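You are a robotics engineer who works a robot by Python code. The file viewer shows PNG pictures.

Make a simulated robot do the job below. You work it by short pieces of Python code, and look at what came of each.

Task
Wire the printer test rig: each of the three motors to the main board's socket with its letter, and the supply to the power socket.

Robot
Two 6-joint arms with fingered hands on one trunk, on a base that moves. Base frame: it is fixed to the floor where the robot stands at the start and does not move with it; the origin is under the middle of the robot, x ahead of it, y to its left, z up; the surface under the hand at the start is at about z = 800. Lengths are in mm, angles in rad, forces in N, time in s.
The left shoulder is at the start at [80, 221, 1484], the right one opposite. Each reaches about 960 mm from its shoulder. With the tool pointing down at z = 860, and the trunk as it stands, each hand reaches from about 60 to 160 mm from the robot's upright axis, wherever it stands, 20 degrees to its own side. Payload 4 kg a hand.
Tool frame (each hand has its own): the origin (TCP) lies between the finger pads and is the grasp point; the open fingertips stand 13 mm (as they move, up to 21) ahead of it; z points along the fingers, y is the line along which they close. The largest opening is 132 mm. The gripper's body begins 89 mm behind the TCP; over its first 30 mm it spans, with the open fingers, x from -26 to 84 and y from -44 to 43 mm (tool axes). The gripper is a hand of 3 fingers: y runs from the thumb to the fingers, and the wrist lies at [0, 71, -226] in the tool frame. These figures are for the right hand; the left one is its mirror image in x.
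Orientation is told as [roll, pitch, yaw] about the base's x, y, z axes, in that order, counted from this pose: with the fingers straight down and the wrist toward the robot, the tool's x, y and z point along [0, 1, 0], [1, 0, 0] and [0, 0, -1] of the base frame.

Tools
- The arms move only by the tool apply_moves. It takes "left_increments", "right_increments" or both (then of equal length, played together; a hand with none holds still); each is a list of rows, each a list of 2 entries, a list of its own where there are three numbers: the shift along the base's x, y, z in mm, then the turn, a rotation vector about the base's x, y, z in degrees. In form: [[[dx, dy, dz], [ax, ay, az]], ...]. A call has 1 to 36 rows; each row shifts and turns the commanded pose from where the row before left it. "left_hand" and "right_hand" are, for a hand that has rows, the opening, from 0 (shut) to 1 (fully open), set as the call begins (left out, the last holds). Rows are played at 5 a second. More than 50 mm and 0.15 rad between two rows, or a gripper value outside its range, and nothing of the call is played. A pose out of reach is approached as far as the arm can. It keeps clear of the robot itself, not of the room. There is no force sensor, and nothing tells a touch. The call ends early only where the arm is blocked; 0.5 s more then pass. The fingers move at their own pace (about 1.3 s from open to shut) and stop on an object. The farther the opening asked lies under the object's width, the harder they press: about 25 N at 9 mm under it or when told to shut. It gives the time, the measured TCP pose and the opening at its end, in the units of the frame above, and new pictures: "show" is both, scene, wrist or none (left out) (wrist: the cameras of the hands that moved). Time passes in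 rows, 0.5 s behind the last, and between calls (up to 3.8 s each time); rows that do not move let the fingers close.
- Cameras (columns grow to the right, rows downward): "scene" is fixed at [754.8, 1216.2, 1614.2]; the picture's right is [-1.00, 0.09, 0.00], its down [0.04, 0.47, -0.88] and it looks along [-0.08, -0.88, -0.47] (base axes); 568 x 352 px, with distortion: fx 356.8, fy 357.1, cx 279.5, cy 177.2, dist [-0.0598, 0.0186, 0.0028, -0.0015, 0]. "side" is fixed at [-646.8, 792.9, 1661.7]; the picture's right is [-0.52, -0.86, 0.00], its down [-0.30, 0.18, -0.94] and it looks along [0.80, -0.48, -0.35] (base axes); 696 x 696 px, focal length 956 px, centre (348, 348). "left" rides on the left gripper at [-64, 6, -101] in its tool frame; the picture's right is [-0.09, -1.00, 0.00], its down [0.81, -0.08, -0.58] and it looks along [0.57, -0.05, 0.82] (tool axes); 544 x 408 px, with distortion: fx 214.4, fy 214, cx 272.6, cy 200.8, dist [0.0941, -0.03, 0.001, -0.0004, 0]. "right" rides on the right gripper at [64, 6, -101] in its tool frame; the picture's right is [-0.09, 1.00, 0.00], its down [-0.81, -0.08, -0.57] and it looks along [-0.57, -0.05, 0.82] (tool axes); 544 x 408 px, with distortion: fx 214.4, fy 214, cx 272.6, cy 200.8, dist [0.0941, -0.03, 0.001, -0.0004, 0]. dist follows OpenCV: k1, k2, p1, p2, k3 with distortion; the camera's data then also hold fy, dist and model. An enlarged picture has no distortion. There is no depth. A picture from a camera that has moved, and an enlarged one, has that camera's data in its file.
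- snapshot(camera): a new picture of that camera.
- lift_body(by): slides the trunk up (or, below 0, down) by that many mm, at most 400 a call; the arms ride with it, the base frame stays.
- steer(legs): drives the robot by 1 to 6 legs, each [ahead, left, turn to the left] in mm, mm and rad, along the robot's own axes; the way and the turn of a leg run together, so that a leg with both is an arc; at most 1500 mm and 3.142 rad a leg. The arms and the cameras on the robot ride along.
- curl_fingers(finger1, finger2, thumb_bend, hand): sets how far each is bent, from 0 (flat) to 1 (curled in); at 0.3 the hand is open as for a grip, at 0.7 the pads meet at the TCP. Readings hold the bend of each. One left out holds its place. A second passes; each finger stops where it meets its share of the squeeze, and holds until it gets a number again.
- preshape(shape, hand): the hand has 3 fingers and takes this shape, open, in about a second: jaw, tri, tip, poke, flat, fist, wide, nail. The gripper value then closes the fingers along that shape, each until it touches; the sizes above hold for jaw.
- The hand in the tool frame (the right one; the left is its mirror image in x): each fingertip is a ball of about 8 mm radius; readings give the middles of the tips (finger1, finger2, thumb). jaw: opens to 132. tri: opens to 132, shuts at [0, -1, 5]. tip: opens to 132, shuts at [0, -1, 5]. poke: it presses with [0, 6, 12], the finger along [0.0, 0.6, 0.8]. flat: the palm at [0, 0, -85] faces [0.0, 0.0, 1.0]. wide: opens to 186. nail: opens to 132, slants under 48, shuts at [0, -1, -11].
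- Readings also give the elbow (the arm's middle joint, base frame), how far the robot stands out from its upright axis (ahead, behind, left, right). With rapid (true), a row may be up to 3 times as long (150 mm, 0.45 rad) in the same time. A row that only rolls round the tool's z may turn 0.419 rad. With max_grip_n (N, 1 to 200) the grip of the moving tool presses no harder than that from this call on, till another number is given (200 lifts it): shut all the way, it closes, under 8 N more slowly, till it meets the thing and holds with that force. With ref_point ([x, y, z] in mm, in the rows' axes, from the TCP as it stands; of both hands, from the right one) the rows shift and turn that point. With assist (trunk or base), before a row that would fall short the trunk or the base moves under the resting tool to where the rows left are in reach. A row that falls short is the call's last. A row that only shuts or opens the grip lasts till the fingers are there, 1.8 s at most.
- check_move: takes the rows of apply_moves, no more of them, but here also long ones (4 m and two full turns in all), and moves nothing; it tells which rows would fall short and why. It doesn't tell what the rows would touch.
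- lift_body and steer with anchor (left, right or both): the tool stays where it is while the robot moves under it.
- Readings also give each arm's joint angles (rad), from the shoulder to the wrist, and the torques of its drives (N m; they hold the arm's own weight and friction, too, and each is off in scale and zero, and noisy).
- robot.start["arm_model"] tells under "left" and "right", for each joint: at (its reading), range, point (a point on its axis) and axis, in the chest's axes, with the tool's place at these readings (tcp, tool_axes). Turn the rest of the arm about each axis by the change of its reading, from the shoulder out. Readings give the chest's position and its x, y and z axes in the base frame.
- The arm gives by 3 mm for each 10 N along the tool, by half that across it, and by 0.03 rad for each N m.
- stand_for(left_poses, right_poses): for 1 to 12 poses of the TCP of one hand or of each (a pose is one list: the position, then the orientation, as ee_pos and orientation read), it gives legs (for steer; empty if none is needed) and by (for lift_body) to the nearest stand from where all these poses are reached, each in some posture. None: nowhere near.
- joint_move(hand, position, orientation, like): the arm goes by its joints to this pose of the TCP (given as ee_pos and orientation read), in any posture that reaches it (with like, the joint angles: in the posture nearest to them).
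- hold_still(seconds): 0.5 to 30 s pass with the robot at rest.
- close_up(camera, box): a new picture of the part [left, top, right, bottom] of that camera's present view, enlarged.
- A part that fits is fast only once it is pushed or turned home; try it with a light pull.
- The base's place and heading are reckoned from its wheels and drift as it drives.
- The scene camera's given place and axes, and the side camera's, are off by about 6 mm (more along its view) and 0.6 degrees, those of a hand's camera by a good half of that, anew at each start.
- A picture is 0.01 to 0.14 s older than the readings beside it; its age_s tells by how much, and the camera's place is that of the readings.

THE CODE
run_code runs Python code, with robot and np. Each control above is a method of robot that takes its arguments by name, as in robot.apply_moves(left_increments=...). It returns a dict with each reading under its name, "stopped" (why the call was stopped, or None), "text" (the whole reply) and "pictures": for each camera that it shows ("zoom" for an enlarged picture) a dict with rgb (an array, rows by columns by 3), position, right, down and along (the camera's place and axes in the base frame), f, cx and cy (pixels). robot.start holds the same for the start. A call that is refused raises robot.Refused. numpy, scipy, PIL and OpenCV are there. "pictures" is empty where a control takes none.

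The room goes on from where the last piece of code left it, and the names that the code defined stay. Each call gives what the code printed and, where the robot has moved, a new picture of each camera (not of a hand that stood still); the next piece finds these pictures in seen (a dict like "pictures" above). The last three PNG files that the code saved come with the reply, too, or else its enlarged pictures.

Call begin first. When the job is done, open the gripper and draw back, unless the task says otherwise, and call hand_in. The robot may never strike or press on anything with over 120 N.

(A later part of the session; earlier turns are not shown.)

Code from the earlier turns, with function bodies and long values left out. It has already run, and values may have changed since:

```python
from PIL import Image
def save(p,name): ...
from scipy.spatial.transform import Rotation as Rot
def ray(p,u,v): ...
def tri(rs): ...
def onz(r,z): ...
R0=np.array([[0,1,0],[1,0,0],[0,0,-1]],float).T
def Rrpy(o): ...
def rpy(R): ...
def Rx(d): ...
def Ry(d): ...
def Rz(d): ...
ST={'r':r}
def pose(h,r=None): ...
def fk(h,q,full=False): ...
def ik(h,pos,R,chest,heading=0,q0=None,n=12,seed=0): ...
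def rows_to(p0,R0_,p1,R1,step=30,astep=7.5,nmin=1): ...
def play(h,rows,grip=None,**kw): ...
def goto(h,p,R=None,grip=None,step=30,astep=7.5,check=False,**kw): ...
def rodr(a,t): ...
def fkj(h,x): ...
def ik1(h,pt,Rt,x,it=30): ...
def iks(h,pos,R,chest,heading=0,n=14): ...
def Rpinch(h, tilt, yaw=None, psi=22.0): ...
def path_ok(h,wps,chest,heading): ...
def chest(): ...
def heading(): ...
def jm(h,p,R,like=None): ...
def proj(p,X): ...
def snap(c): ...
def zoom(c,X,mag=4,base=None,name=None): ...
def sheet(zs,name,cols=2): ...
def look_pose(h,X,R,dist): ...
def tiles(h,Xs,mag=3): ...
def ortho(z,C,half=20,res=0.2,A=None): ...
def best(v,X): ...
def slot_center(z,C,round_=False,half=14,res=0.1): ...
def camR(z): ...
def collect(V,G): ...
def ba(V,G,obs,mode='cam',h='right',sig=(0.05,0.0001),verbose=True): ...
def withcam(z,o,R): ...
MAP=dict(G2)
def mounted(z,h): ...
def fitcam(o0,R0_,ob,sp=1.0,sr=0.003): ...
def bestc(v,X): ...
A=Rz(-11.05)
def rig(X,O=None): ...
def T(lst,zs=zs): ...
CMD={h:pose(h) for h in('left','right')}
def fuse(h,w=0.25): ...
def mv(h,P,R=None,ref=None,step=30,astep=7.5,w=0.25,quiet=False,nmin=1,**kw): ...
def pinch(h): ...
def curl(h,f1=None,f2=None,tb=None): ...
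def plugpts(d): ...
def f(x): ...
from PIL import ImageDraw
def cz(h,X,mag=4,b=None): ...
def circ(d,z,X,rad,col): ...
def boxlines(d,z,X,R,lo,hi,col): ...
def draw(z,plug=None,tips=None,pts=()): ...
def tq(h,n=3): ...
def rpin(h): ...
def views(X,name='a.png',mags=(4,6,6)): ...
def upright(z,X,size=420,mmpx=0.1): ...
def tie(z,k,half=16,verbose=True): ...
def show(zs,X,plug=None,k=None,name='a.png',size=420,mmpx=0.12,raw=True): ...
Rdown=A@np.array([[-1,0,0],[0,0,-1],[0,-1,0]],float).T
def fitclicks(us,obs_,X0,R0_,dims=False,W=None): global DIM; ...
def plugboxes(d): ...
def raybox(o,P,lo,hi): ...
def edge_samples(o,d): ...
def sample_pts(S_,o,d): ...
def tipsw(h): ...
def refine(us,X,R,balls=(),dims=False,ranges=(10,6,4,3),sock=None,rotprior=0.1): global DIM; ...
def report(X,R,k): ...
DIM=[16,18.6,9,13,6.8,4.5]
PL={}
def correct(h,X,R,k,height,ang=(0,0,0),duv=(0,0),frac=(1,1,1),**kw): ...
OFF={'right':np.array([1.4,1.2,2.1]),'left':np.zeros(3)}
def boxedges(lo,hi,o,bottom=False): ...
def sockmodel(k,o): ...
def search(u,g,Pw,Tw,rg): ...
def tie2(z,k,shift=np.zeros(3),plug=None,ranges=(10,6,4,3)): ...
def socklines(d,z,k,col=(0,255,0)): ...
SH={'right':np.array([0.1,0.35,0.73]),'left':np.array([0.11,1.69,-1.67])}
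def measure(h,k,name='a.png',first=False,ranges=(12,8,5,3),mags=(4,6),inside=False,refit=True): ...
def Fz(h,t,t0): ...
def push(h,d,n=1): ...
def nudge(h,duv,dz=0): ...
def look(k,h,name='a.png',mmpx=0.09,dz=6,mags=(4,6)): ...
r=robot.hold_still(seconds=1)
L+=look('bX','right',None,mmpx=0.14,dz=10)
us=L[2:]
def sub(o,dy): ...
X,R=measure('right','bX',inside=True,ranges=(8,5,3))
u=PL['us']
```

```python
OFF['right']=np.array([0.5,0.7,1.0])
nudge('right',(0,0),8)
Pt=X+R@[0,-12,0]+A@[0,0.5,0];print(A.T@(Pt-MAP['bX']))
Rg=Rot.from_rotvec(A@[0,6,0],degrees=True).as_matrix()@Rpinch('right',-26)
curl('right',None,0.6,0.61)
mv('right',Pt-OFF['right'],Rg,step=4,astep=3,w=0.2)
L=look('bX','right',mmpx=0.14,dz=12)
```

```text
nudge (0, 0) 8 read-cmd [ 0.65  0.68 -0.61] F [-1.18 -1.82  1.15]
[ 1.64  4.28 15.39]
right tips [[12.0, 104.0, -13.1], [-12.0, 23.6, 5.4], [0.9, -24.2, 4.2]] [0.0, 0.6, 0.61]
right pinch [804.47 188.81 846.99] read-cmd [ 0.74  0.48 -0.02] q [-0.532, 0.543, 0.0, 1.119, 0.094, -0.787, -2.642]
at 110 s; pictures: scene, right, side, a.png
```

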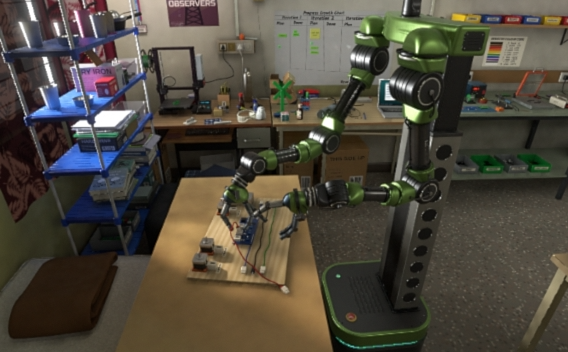

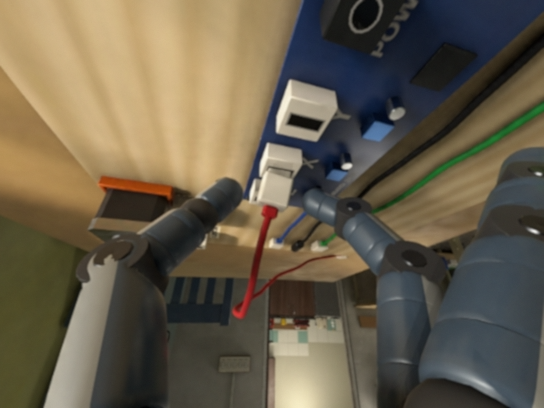

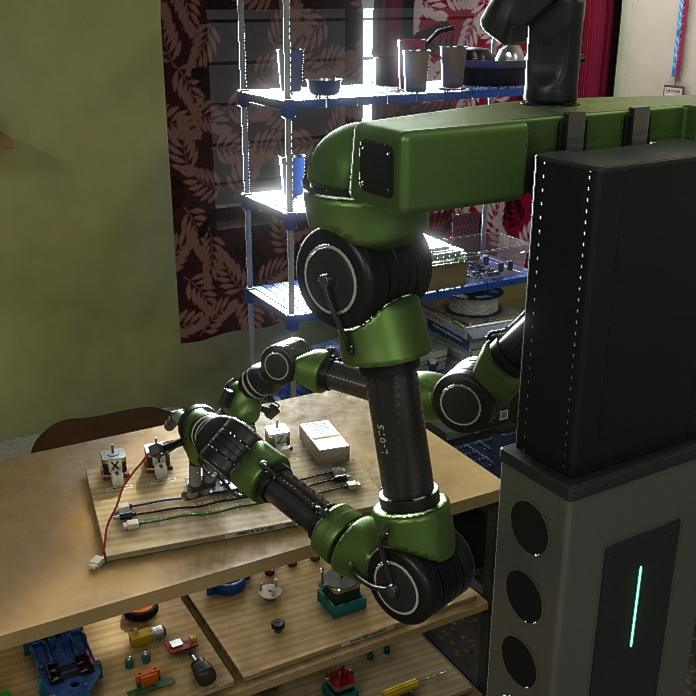

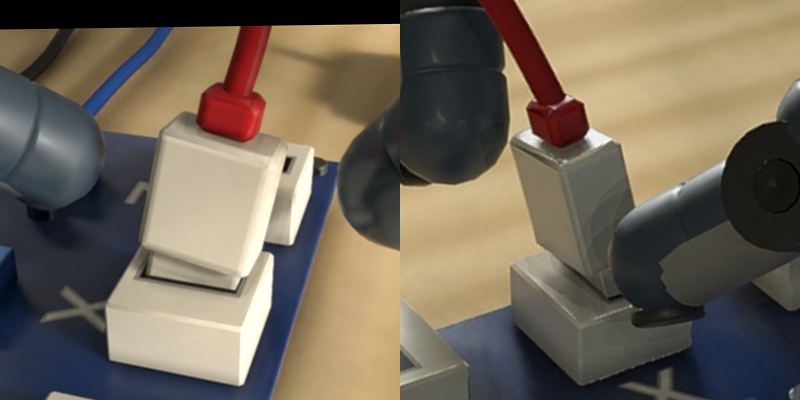

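```python
curl('right',None,0.645,0.645)
L=look('bX','right',None,mmpx=0.14,dz=12)
curl('right',None,0.8,0.8)
r=robot.hold_still(seconds=1);ST['r']=r;print(r['right_fingertips'],r['right_bend'])
L+=look('bX','right',None,mmpx=0.14,dz=12)
sheet(L,'b.png',2)
X,R=measure('right','bX',inside=True,ranges=(15,8,5,3))
```

```text
right tips [[12.0, 104.0, -13.1], [-12.3, 18.1, 5.3], [0.0, -19.7, 4.0]] [0.0, 0.64, 0.64]
right tips [[12.0, 104.0, -13.1], [-12.1, 16.5, 4.8], [0.1, -8.6, 2.0]] [0.0, 0.65, 0.69]
[[12.0, 104.0, -13.1], [-11.4, 16.6, 4.4], [0.1, -8.6, 2.0]] [0.0, 0.65, 0.69]
 tie2 bX shift [-0.47  0.22  0.19] n 136 med 0.51
 tie2 bX shift [-0.52  0.26 -0.86] n 133 med 0.5
edges [65, 49] median res px 0.39 
tip rel slot (u,v,z) [-1.67 -2.5   4.6 ] angles about u,v,z [-17.51   9.23   0.12]
at 114 s; pictures: scene, right, side, b.png, a.png
```

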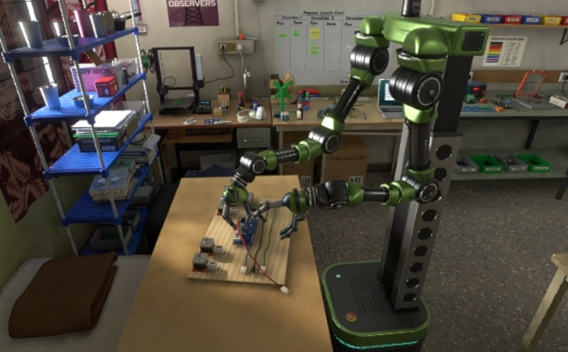

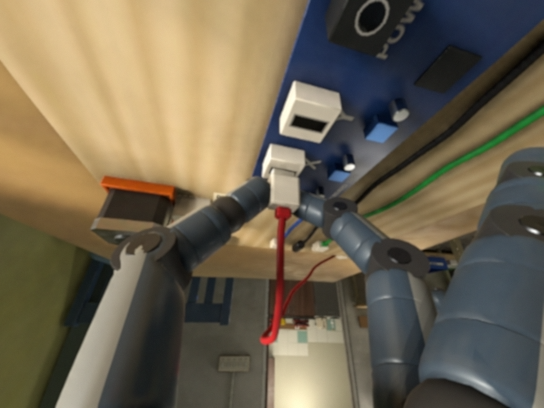

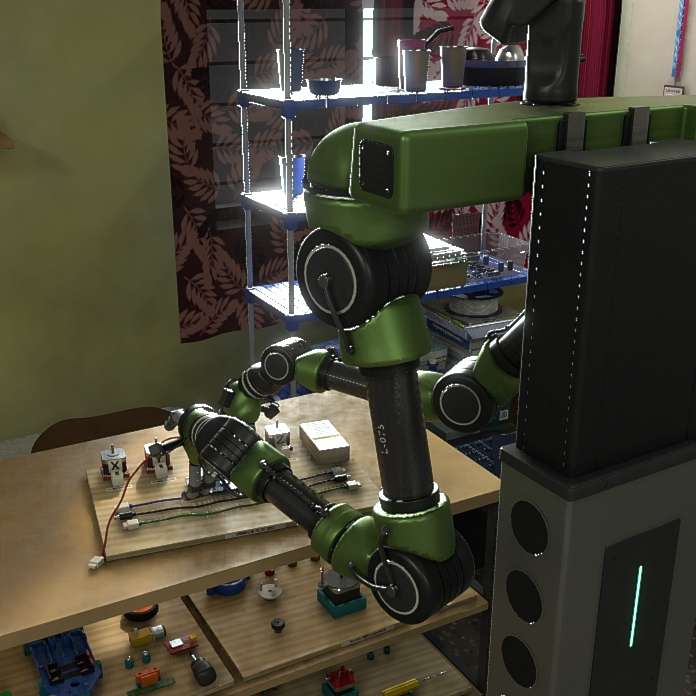

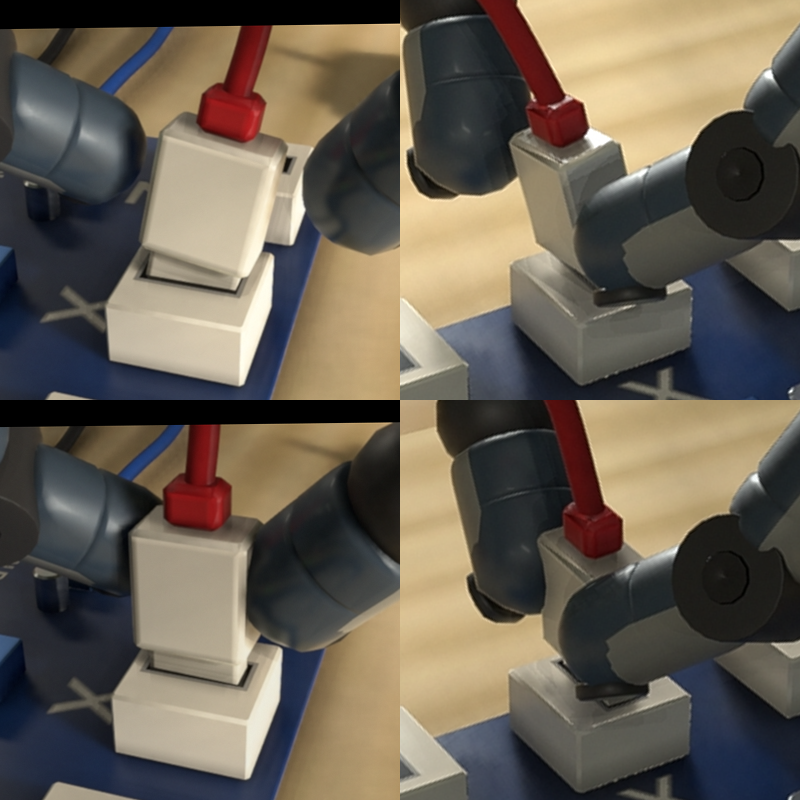

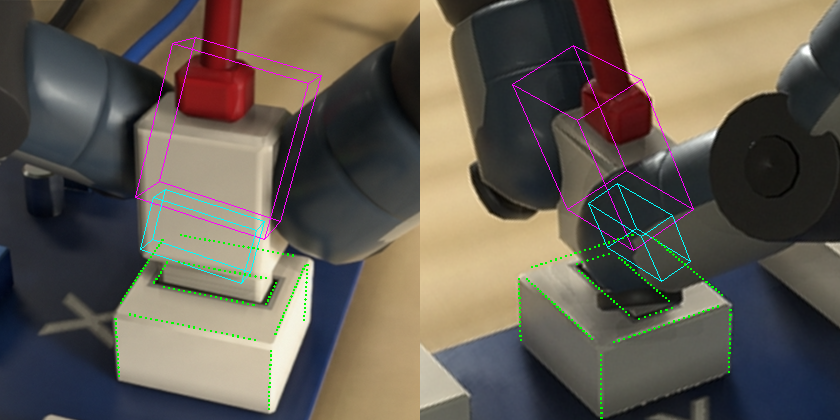

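```python
curl('right',None,0.62,0.62)
r=robot.hold_still(seconds=1);ST['r']=r
PL['X'],PL['R']=MAP['bX']+[0,0,3.5],Rdown
X,R=measure('right','bX',inside=True,ranges=(20,15,8,5,3))
```

```text
right tips [[12.0, 104.0, -13.1], [-11.9, 22.6, 4.6], [-0.3, -21.3, 3.9]] [0.0, 0.62, 0.62]
 tie2 bX shift [0.45 0.72 0.77] n 81 med 0.45
 tie2 bX shift [-0.45  0.29 -0.82] n 85 med 0.45
edges [133, 95] median res px 0.43 
tip rel slot (u,v,z) [ 0.06  0.6  -2.49] angles about u,v,z [-2.91 -0.35 -4.02]
at 116 s; pictures: scene, right, side, a.png
```

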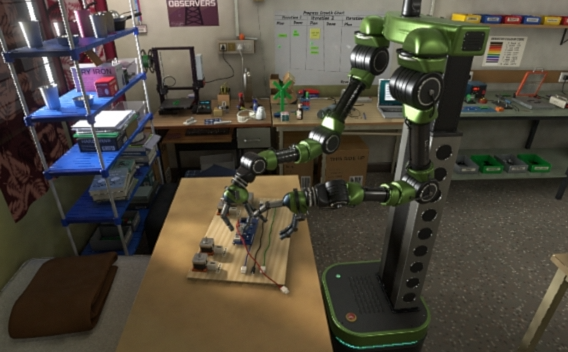

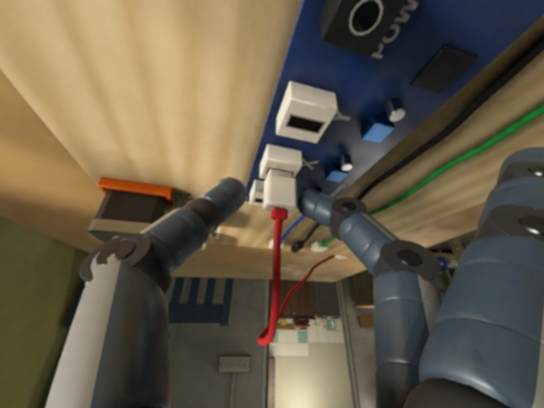

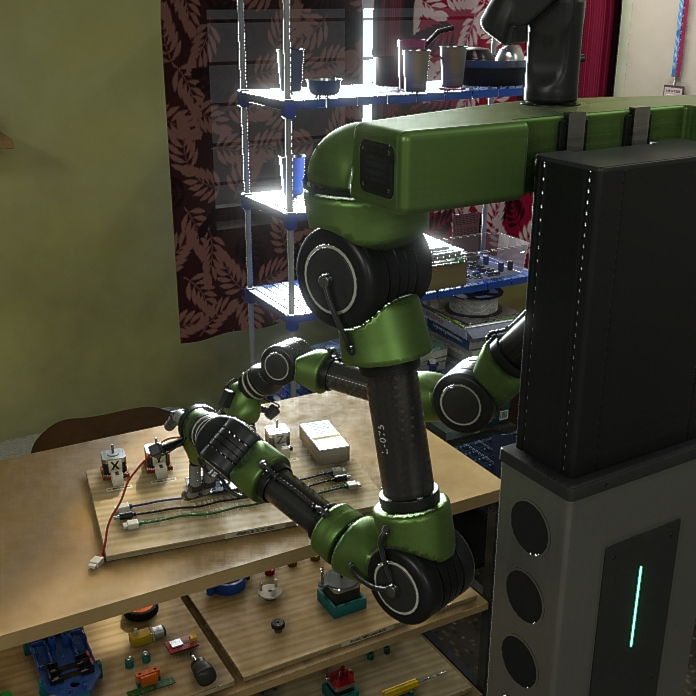

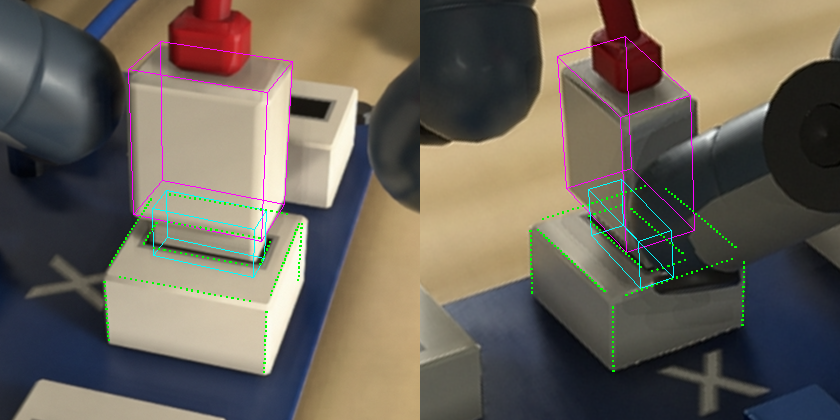

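```python
Pt=X+R@[0,-DIM[1],0];print('rear centre',A.T@(Pt-MAP['bX']))
mv('right',pinch('right')+[0,0,17],step=4,w=0.2)
Rg=Rpinch('right',-22,psi=28.6)
mv('right',Pt+[0,0,10.5]-OFF['right']+A@[0,-0.3,0],Rg,step=4,astep=3,w=0.2)
curl('right',None,0.675,0.68)
r=robot.hold_still(seconds=1);ST['r']=r;print(r['right_fingertips'],[A.T@(t+OFF['right']-MAP['bX']) for t in tipsw('right')])
L=look('bX','right',mmpx=0.14,dz=17,mags=(3,5))
```

```text
rear centre [-0.05  1.89 22.87]
right pinch [804.49 189.09 863.83] read-cmd [ 0.09  1.38 -0.82] q [-0.532, 0.541, 0.0, 1.166, 0.091, -0.833, -2.637]
right pinch [802.31 186.52 864.65] read-cmd [ 0.79  0.57 -1.54] q [-0.56, 0.51, 0.0, 1.223, 0.045, -0.801, -2.775]
right tips [[12.0, 104.0, -13.1], [-11.8, 12.0, 4.8], [-0.2, -13.0, 4.2]] [0.0, 0.67, 0.67]
[[12.0, 104.0, -13.1], [-11.8, 12.0, 4.8], [-0.2, -13.0, 4.2]] [array([-82.58, -65.78,  25.04]), array([-13.22,   1.17,  32.74]), array([14.28,  2.61, 33.94])]
at 121 s; pictures: scene, right, side, a.png
```

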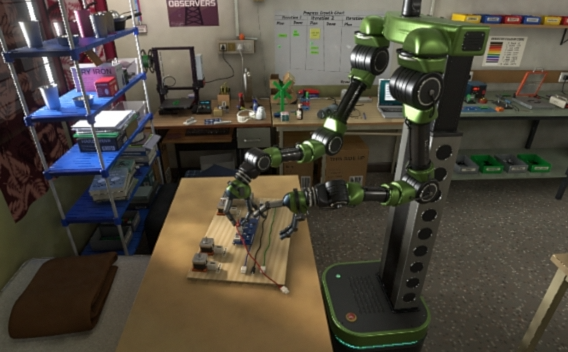

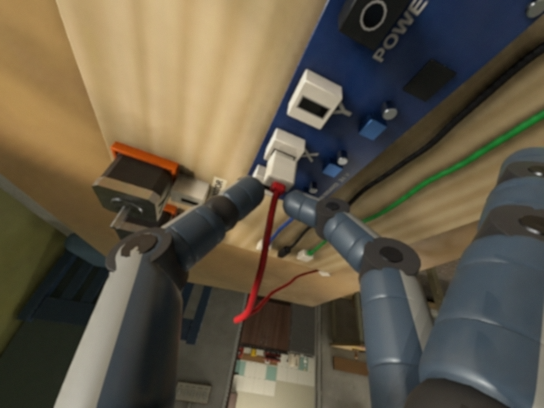

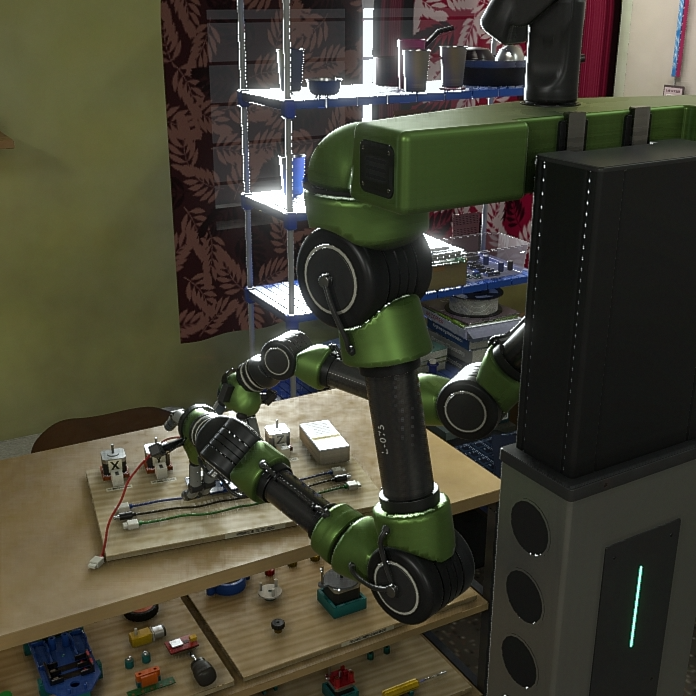

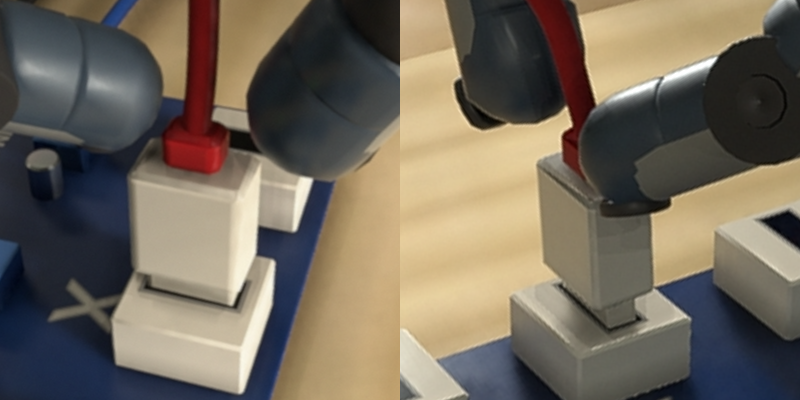

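```python
PL['t0']=tq('right')
curl('right',None,0.688,0.697)
nudge('right',(-0.6,-1.0),0)
L=[]
for i in range(6):
    nudge('right',(0,0),-2)
    if i in(1,3,5): L+=look('bX','right',None,mmpx=0.14,dz=14,mags=(3,5))
print(ST['r']['right_fingertips'])
sheet(L,'a.png',2)
```

```text
right tips [[12.0, 104.0, -13.1], [-12.1, 10.9, 5.3], [-0.3, -11.0, 4.3]] [0.0, 0.68, 0.69]
nudge (-0.6, -1.0) 0 read-cmd [0.68 0.26 0.08] F [ 0.36  0.67 -0.68]
nudge (0, 0) -2 read-cmd [ 0.43 -0.5   0.78] F [ 0.01 -0.46 -0.13]
nudge (0, 0) -2 read-cmd [-1.18 -0.61  2.28] F [-0.4  -1.32  1.83]
nudge (0, 0) -2 read-cmd [-1.4  -0.54  3.8 ] F [-0.94 -0.07  4.63]
nudge (0, 0) -2 read-cmd [0.68 0.78 2.91] F [-1.42  0.97  5.77]
nudge (0, 0) -2 read-cmd [ 0.5   0.12 -0.13] F [ 0.93  1.37 -2.65]
nudge (0, 0) -2 read-cmd [ 0.56 -0.17  1.38] F [ 0.84 -0.39  2.13]
[[12.0, 104.0, -13.1], [-12.3, 18.1, 3.4], [-0.4, -9.8, 4.5]]
at 130 s; pictures: scene, right, side, a.png
```

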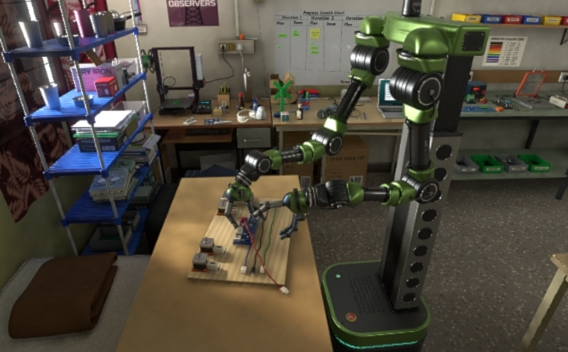

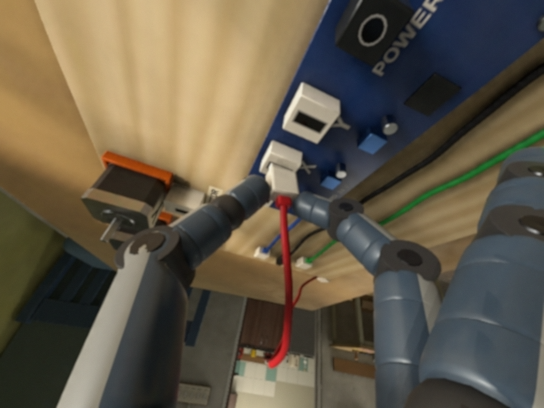

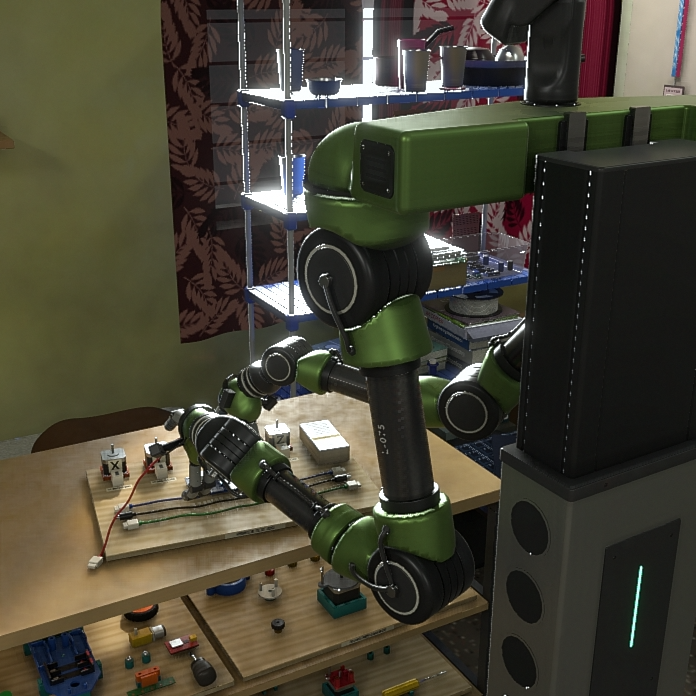

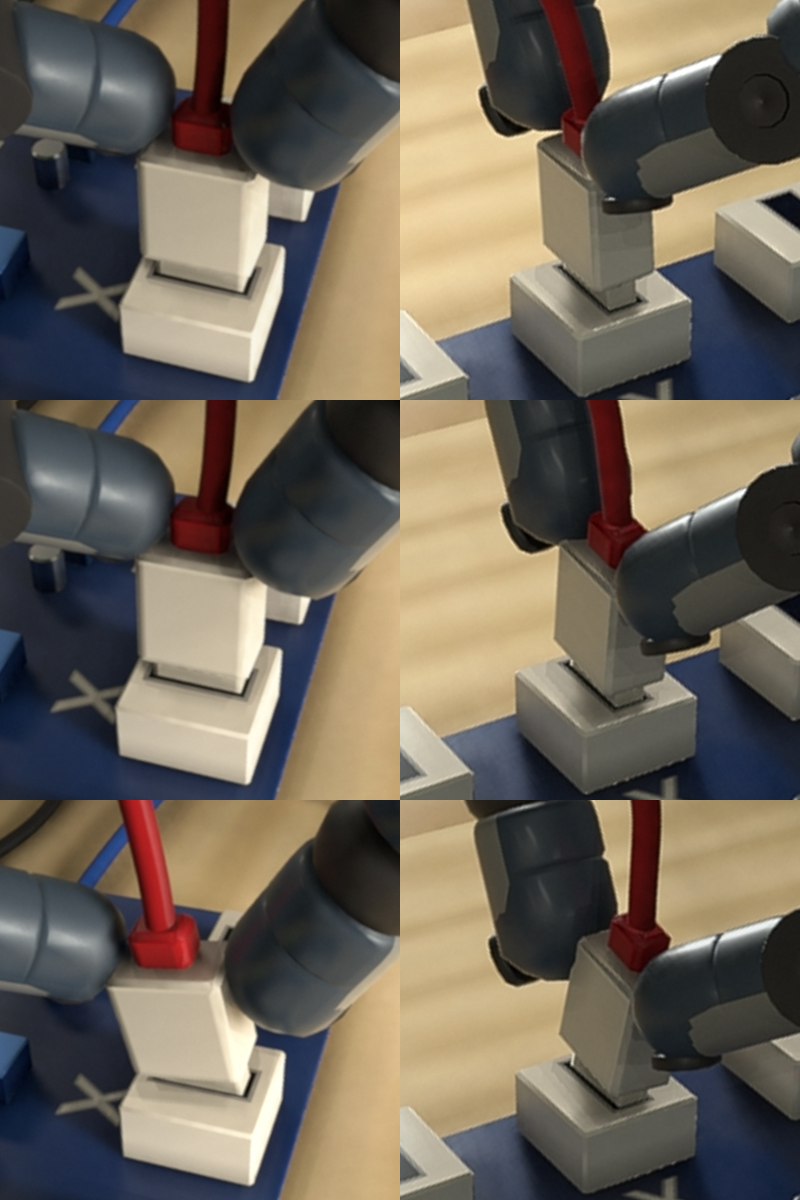

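```python
nudge('right',(0,0),1.5)
nudge('right',(1.5,3.5),0)
L=look('bX','right',None,mmpx=0.14,dz=14,mags=(3,5))
print(ST['r']['right_fingertips'])
sheet(L,'a.png',2)
```

```text
nudge (0, 0) 1.5 read-cmd [ 0.58 -0.27 -0.02] F [1.39 1.   0.56]
nudge (1.5, 3.5) 0 read-cmd [ 0.54 -0.33 -0.13] F [-1.31 -0.9   1.12]
[[12.0, 104.0, -13.1], [-12.1, 17.9, 3.2], [0.3, -11.1, 3.5]]
at 133 s; pictures: scene, side, a.png
```

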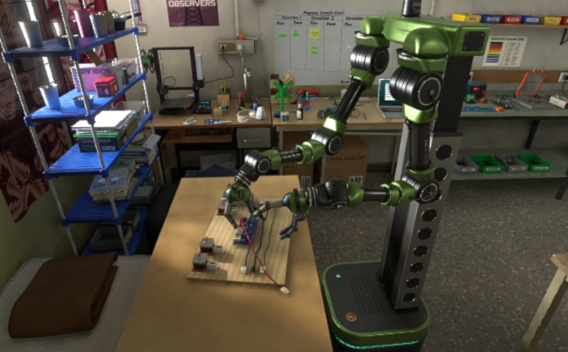

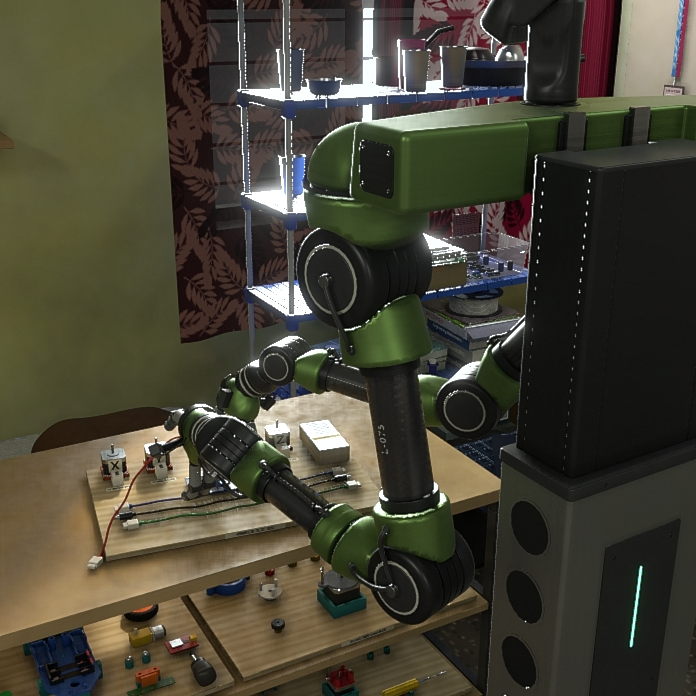

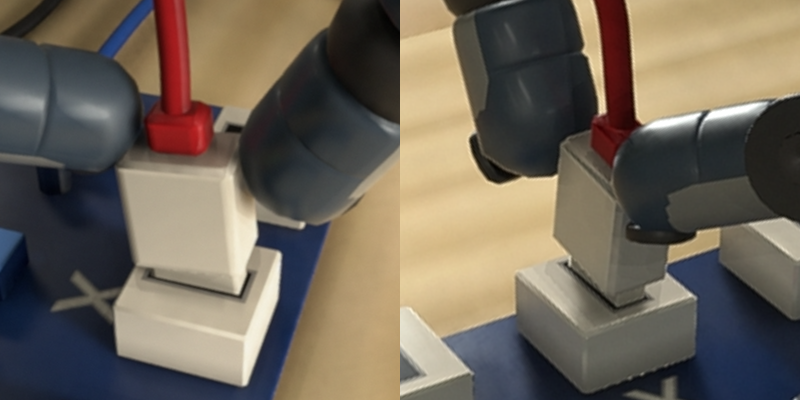

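```python
nudge('right',(1.0,2.0),0)
curl('right',None,0.6,0.61)
r=robot.hold_still(seconds=0.6);ST['r']=r
PL['X'],PL['R']=MAP['bX']+[0,0,3.5],Rdown
X,R=measure('right','bX',inside=True,ranges=(20,15,8,5,3),mags=(3,6))
def Rv(side,tilt=0):
    # side=+1: thumb toward +v; tilt>0: wrist leans to the thumb's side
    return A@Rx(-side*tilt)@Rz(180+90*side)@R0
print(Rv(1),Rv(1,10)[:,2])
for h in('right','left'):
    for s in(1,-1):
        for k in('bX','mX','mZ'):
            print(h,s,k,[np.round(x,1).tolist() for x in iks(h,MAP[k]+[0,0,35],Rv(s),chest(),heading())])
```

```text
nudge (1.0, 2.0) 0 read-cmd [ 1.    0.1  -0.23] F [-0.6  -0.24  0.26]
right tips [[12.0, 104.0, -13.1], [-12.2, 24.8, 4.5], [-0.7, -25.0, 4.1]] [0.0, 0.6, 0.6]
 tie2 bX shift [-0.08  0.97  1.11] n 82 med 0.45
 tie2 bX shift [-0.16  0.91 -1.13] n 93 med 0.46
edges [132, 104] median res px 0.46 
tip rel slot (u,v,z) [ 0.75  0.53 -2.08] angles about u,v,z [-3.63 -3.04 -1.26]
[[ 0.98 -0.19  0.  ]
 [-0.19 -0.98  0.  ]
 [ 0.    0.   -1.  ]] [-0.03 -0.17 -0.98]
right 1 bX [[-0.6, 0.8, 0.8, 0.6, -1.1, 2.2], [-0.6, 0.8, 0.7, -2.6, 1.1, -1.0]]
right 1 mX []
right 1 mZ [[-0.3, 0.7, 1.1, 0.6, -1.4, 2.1], [-0.3, 0.7, 1.1, -2.5, 1.4, -1.1]]
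right -1 bX []
right -1 mX []
right -1 mZ []
left 1 bX [[-0.2, 0.5, 1.3, -0.7, -1.8, -1.7], [-0.2, 0.5, 1.3, 2.4, 1.8, 1.4]]
left 1 mX [[0.1, 0.8, 0.8, -0.7, -1.4, -1.8], [0.1, 0.8, 0.8, 2.5, 1.4, 1.3]]
left 1 mZ [[-0.4, 0.7, 0.9, -0.7, -1.8, -1.4], [-0.4, 0.7, 0.9, 2.5, 1.8, 1.7]]
left -1 bX [[0.1, 0.6, 1.2, 0.7, -1.9, 1.5], [0.1, 0.6, 1.2, -2.4, 1.9, -1.6]]
left -1 mX []
left -1 mZ [[-0.2, 0.7, 1.0, 0.7, -1.7, 1.7], [-0.2, 0.7, 1.0, -2.4, 1.7, -1.5]]
at 135 s; pictures: scene, right, side, a.png
```

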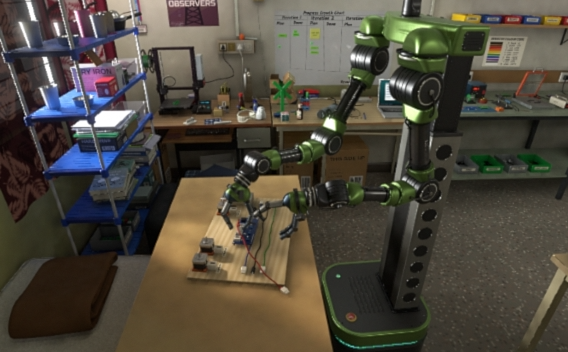

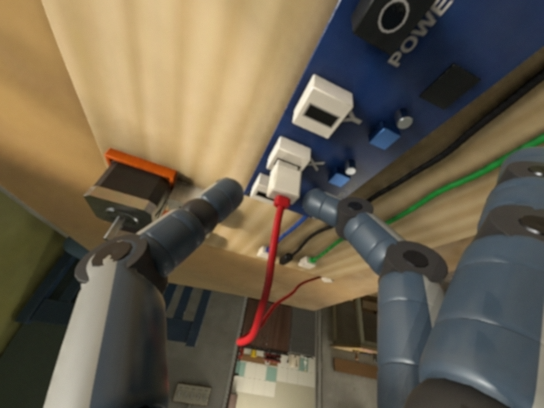

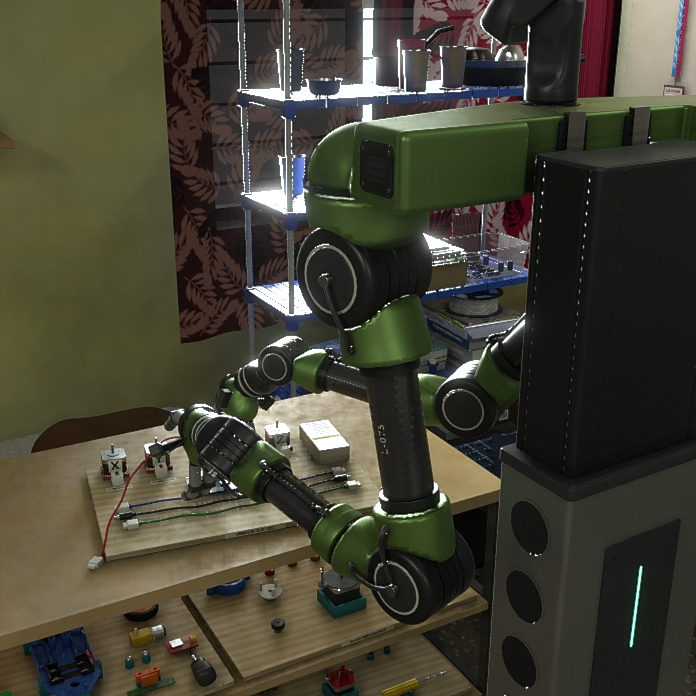

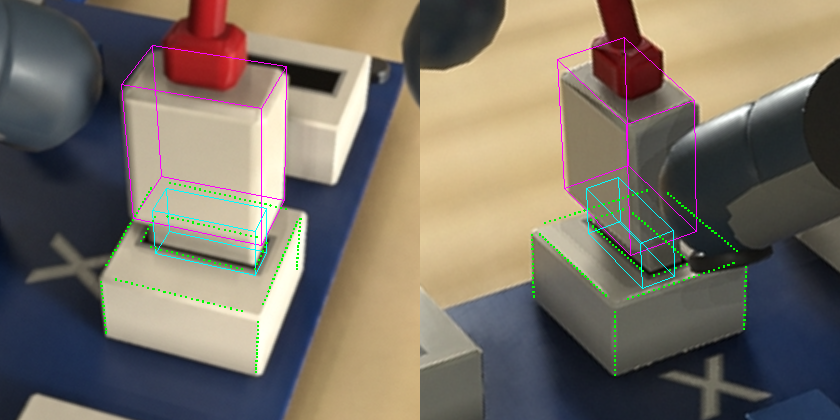

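```python
mv('right',pinch('right')+A@[0,-40,25],step=10)
mv('right',[760,60,1010],Rpinch('right',-15,psi=10),step=30)
curl('right',0.7,0.7,0.0)
VB={'right':np.array([0,8,5.]),'left':np.array([0,8,5.])}
Rp=Rv(1,-8)
def jm2(h,P,R,ref,sel):
    p=np.array(P)-R@ref;s=[x for x in iks(h,p,R,chest(),heading()) if sel(x)];x=s[0]
    r=jm(h,p,R,[x[0],x[1],0,x[2],x[3],x[4],x[5]]);CMD[h]=(p,R);fuse(h);return r
jm2('right',MAP['bX']+A@[0,-90,170],Rp,VB['right'],lambda x:x[4]<0)
mv('right',MAP['bX']+A@[0,-60,80],ref=VB['right'],step=20)
mv('right',MAP['bX']+A@[0,-28,40],ref=VB['right'],step=10)
print(ST['r']['right_fingertips'])
L=look('bX','right',mmpx=0.2,dz=25,mags=(2.5,3.5))
```

```text
right pinch [797.52 151.1  879.32] read-cmd [ 0.57 -0.84  0.66] q [-0.51, 0.447, 0.0, 1.368, 0.096, -0.885, -2.834]
right pinch [ 759.89   60.28 1009.65] read-cmd [-0.4   1.1  -1.41] q [-0.468, 0.452, 0.0, 1.827, -0.143, -1.506, -2.616]
right tips [[12.3, 41.2, 12.6], [-11.9, 8.0, 5.4], [0.4, -91.3, -5.6]] [0.48, 0.7, 0.3]
right None [787.1, 103.6, 1008.3] [-0.41, 0.639, 0.0, 1.48, 0.656, -1.559, 2.361]
right pinch [786.76 135.62 913.96] read-cmd [ 0.91  0.37 -0.15] q [-0.454, 0.609, 0.0, 1.257, 0.654, -1.335, 2.238]
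right pinch [792.51 166.91 873.75] read-cmd [-0.63 -0.14 -0.94] q [-0.496, 0.656, 0.0, 1.059, 0.665, -1.189, 2.175]
[[12.2, 8.1, 5.2], [-11.9, 8.0, 5.4], [-0.1, -104.5, -15.6]]
at 149 s; pictures: scene, right, side, a.png
```

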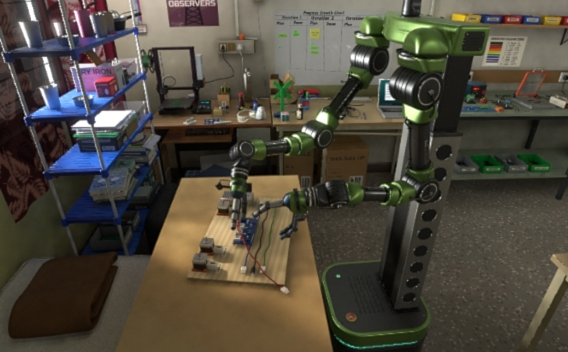

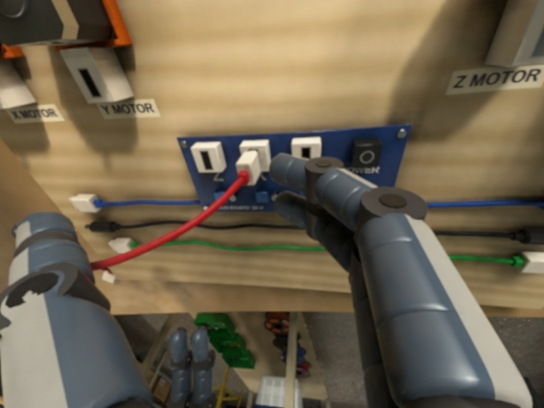

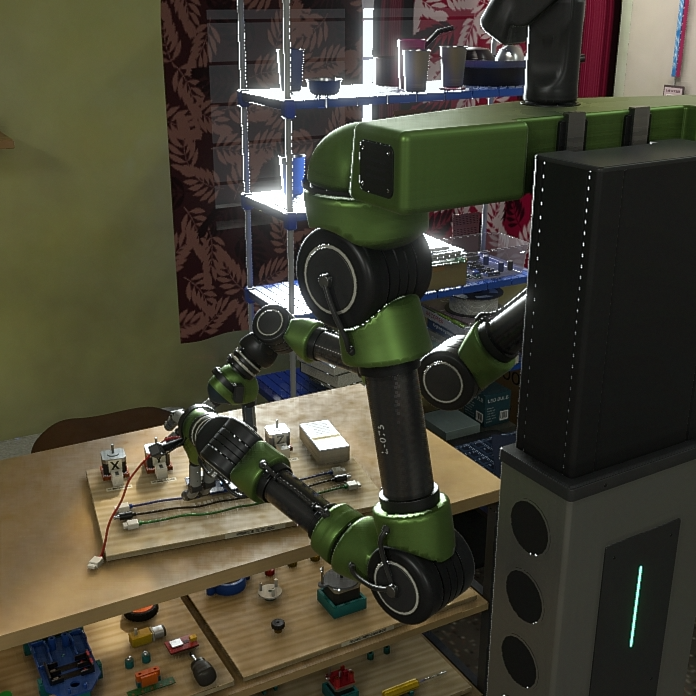

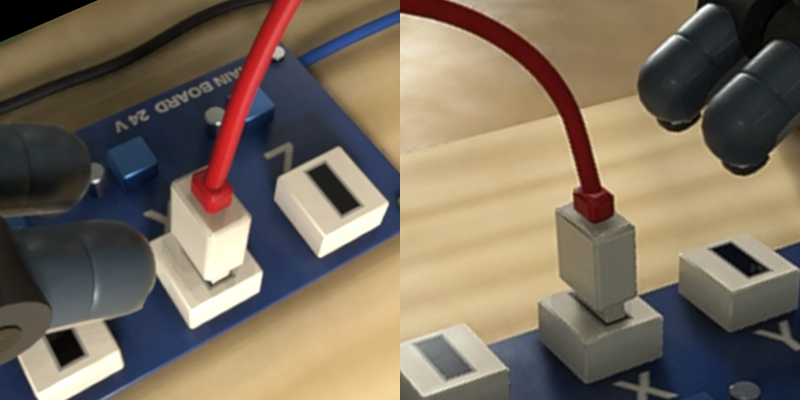

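```python
mv('right',MAP['bX']+A@[0,0.5,37]-OFF['right'],ref=VB['right'],step=5)
zs=[]
for c,mg in(('right',3),('left',5)):
    z=cz(c,MAP['bX']+[0,0,18],mg);z=tie(z,'bZ') if False else z
    z,SH[c]=tie2(z,'bX',SH[c],(PL['X'],PL['R']),ranges=(15,10,6,4,3));zs.append(z)
us=[upright(z,MAP['bX']+[0,0,20],480,0.13) for z in zs]
def overl(u,h,k,plug=None):
    im=Image.fromarray(draw(u,plug));d=ImageDraw.Draw(im);socklines(d,u,k)
    for t in tipsw(h): circ(d,u,t+OFF[h],8,(255,255,0))
    return np.array(im)
sheet([overl(u,'right','bX',(PL['X'],PL['R'])) for u in us],'a.png')
```

```text
right pinch [797.99 194.56 869.65] read-cmd [ 1.41  1.38 -1.34] q [-0.531, 0.728, 0.0, 0.922, 0.667, -1.115, 2.157]
 tie2 bX shift [0.   1.18 1.1 ] n 54 med 0.02
 tie2 bX shift [-0.13  0.98 -1.17] n 109 med 0.45
at 151 s; pictures: scene, right, side, a.png
```

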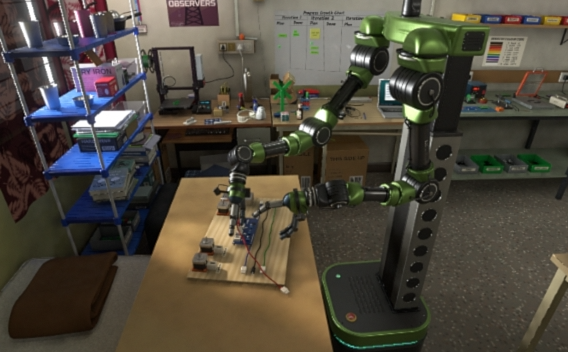

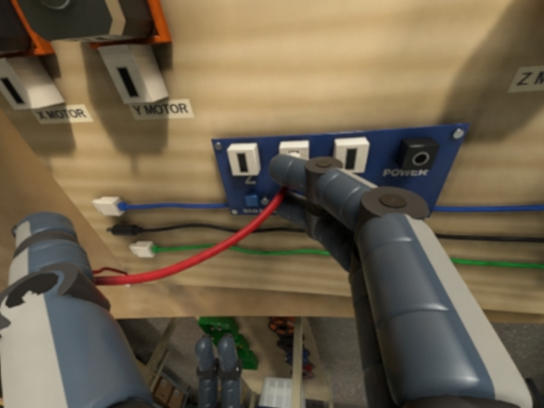

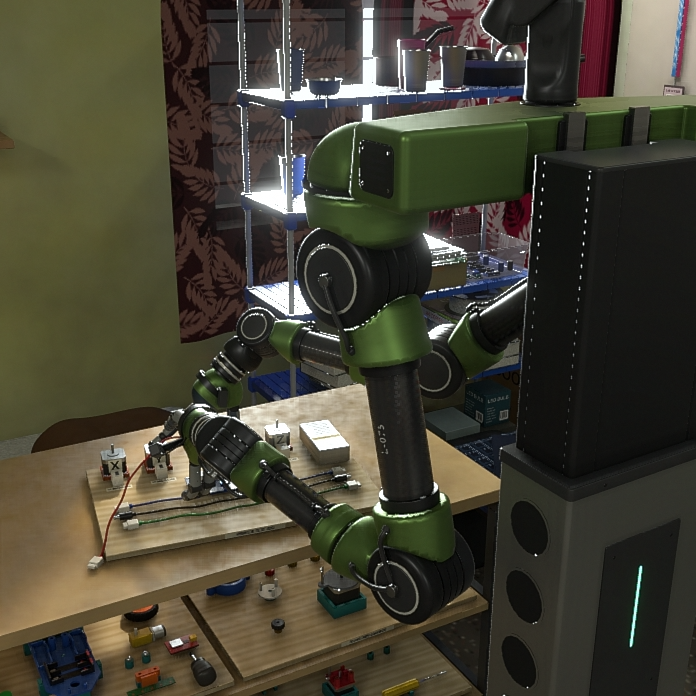

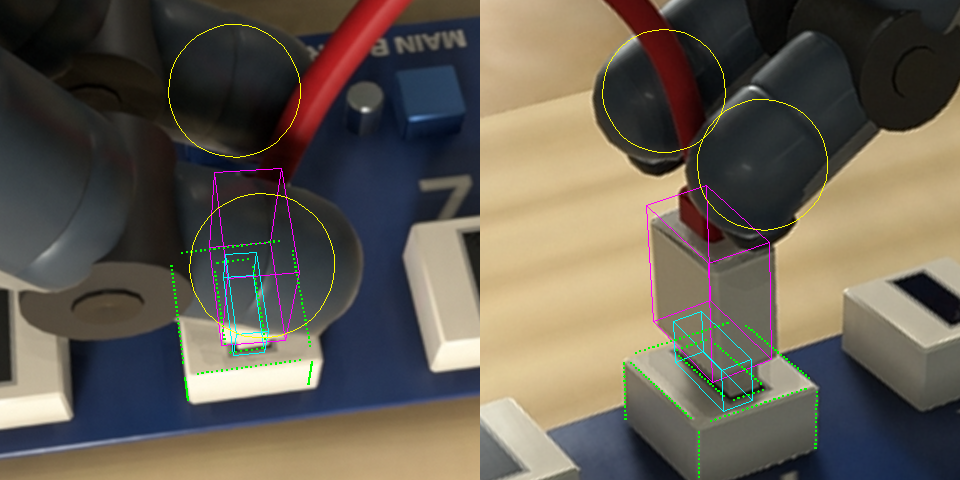

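```python
PL['t0']=tq('right')
nudge('right',(0,-0.8),-4)
def look1(c,k,mmpx=0.13,dz=14,mg=6,size=330):
    z=cz(c,MAP[k]+[0,0,dz],mg);return upright(withcam(z,z['position']+SH[c],camR(z)),MAP[k]+[0,0,dz],size,mmpx)
L=[]
for i in range(5):
    nudge('right',(0,0),-2);L.append(look1('left','bX'))
print(ST['r']['right_fingertips'])
sheet(L,'a.png',3)
```

```text
nudge (0, -0.8) -4 read-cmd [-0.46  0.86 -0.01] F [-0.44 -1.52  1.23]
nudge (0, 0) -2 read-cmd [ 0.57 -0.27  3.09] F [-0.11 -1.01  0.8 ]
nudge (0, 0) -2 read-cmd [0.21 0.07 2.77] F [0.09 0.13 3.68]
nudge (0, 0) -2 read-cmd [-0.26  0.38  2.78] F [ 0.35 -0.12  4.33]
nudge (0, 0) -2 read-cmd [0.48 1.88 7.27] F [-0.51  1.97 10.61]
nudge (0, 0) -2 read-cmd [0.61 2.31 9.16] F [-0.97  1.52 13.83]
[[12.5, 7.1, 5.4], [-12.6, 8.4, 5.0], [-0.1, -104.5, -15.6]]
at 157 s; pictures: scene, right, side, a.png
```

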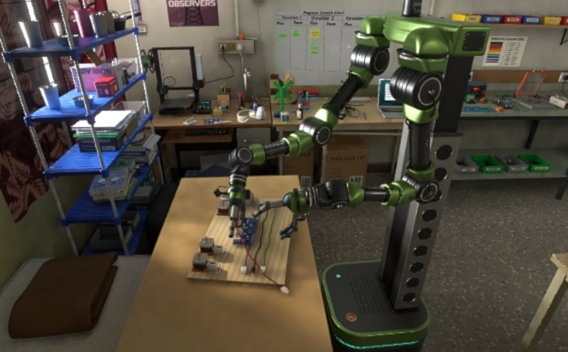

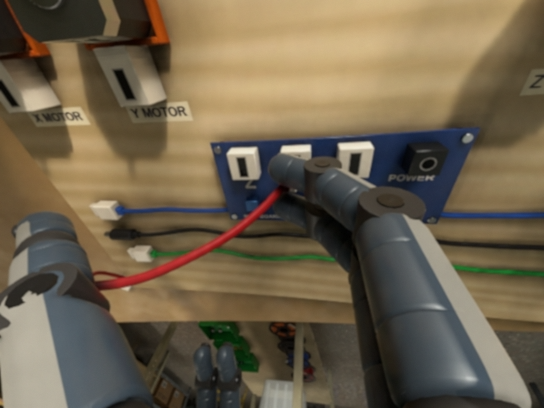

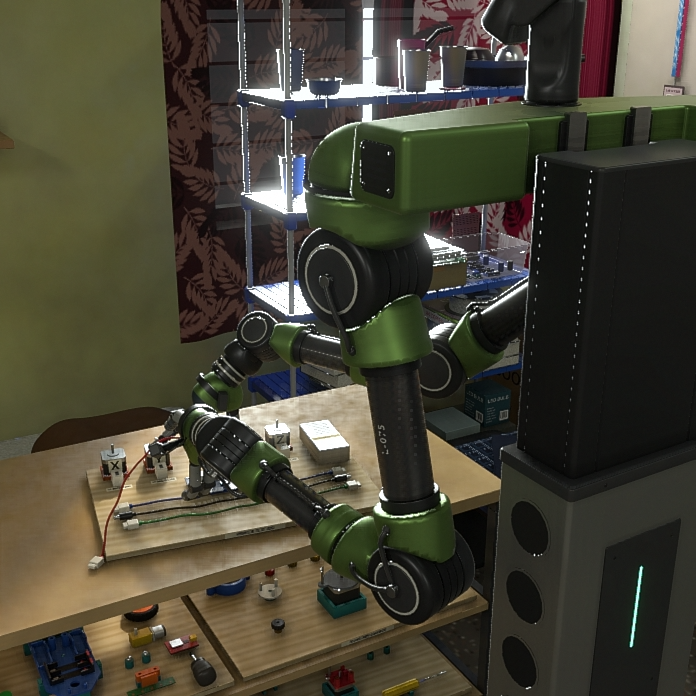

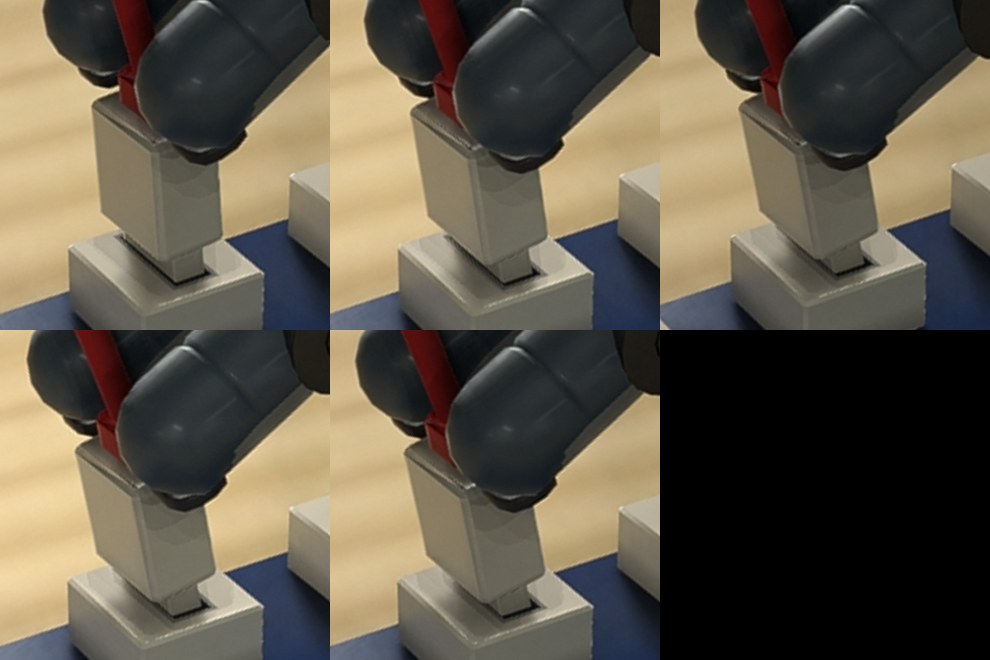

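```python
L=[]
for i in range(3):
    nudge('right',(0,-1.4),0);L.append(look1('left','bX'))
print(ST['r']['right_fingertips'])
sheet(L,'a.png',3)
```

```text
nudge (0, -1.4) 0 read-cmd [0.73 3.12 9.16] F [-0.63  3.47 11.89]
nudge (0, -1.4) 0 read-cmd [0.9  2.01 5.38] F [-1.27  2.47  9.1 ]
nudge (0, -1.4) 0 read-cmd [-0.02  1.26  5.58] F [-0.19  2.48  8.44]
[[11.8, 7.7, 6.0], [-12.8, 9.5, 5.9], [-0.1, -104.5, -15.6]]
at 159 s; pictures: scene, right, side, a.png
```

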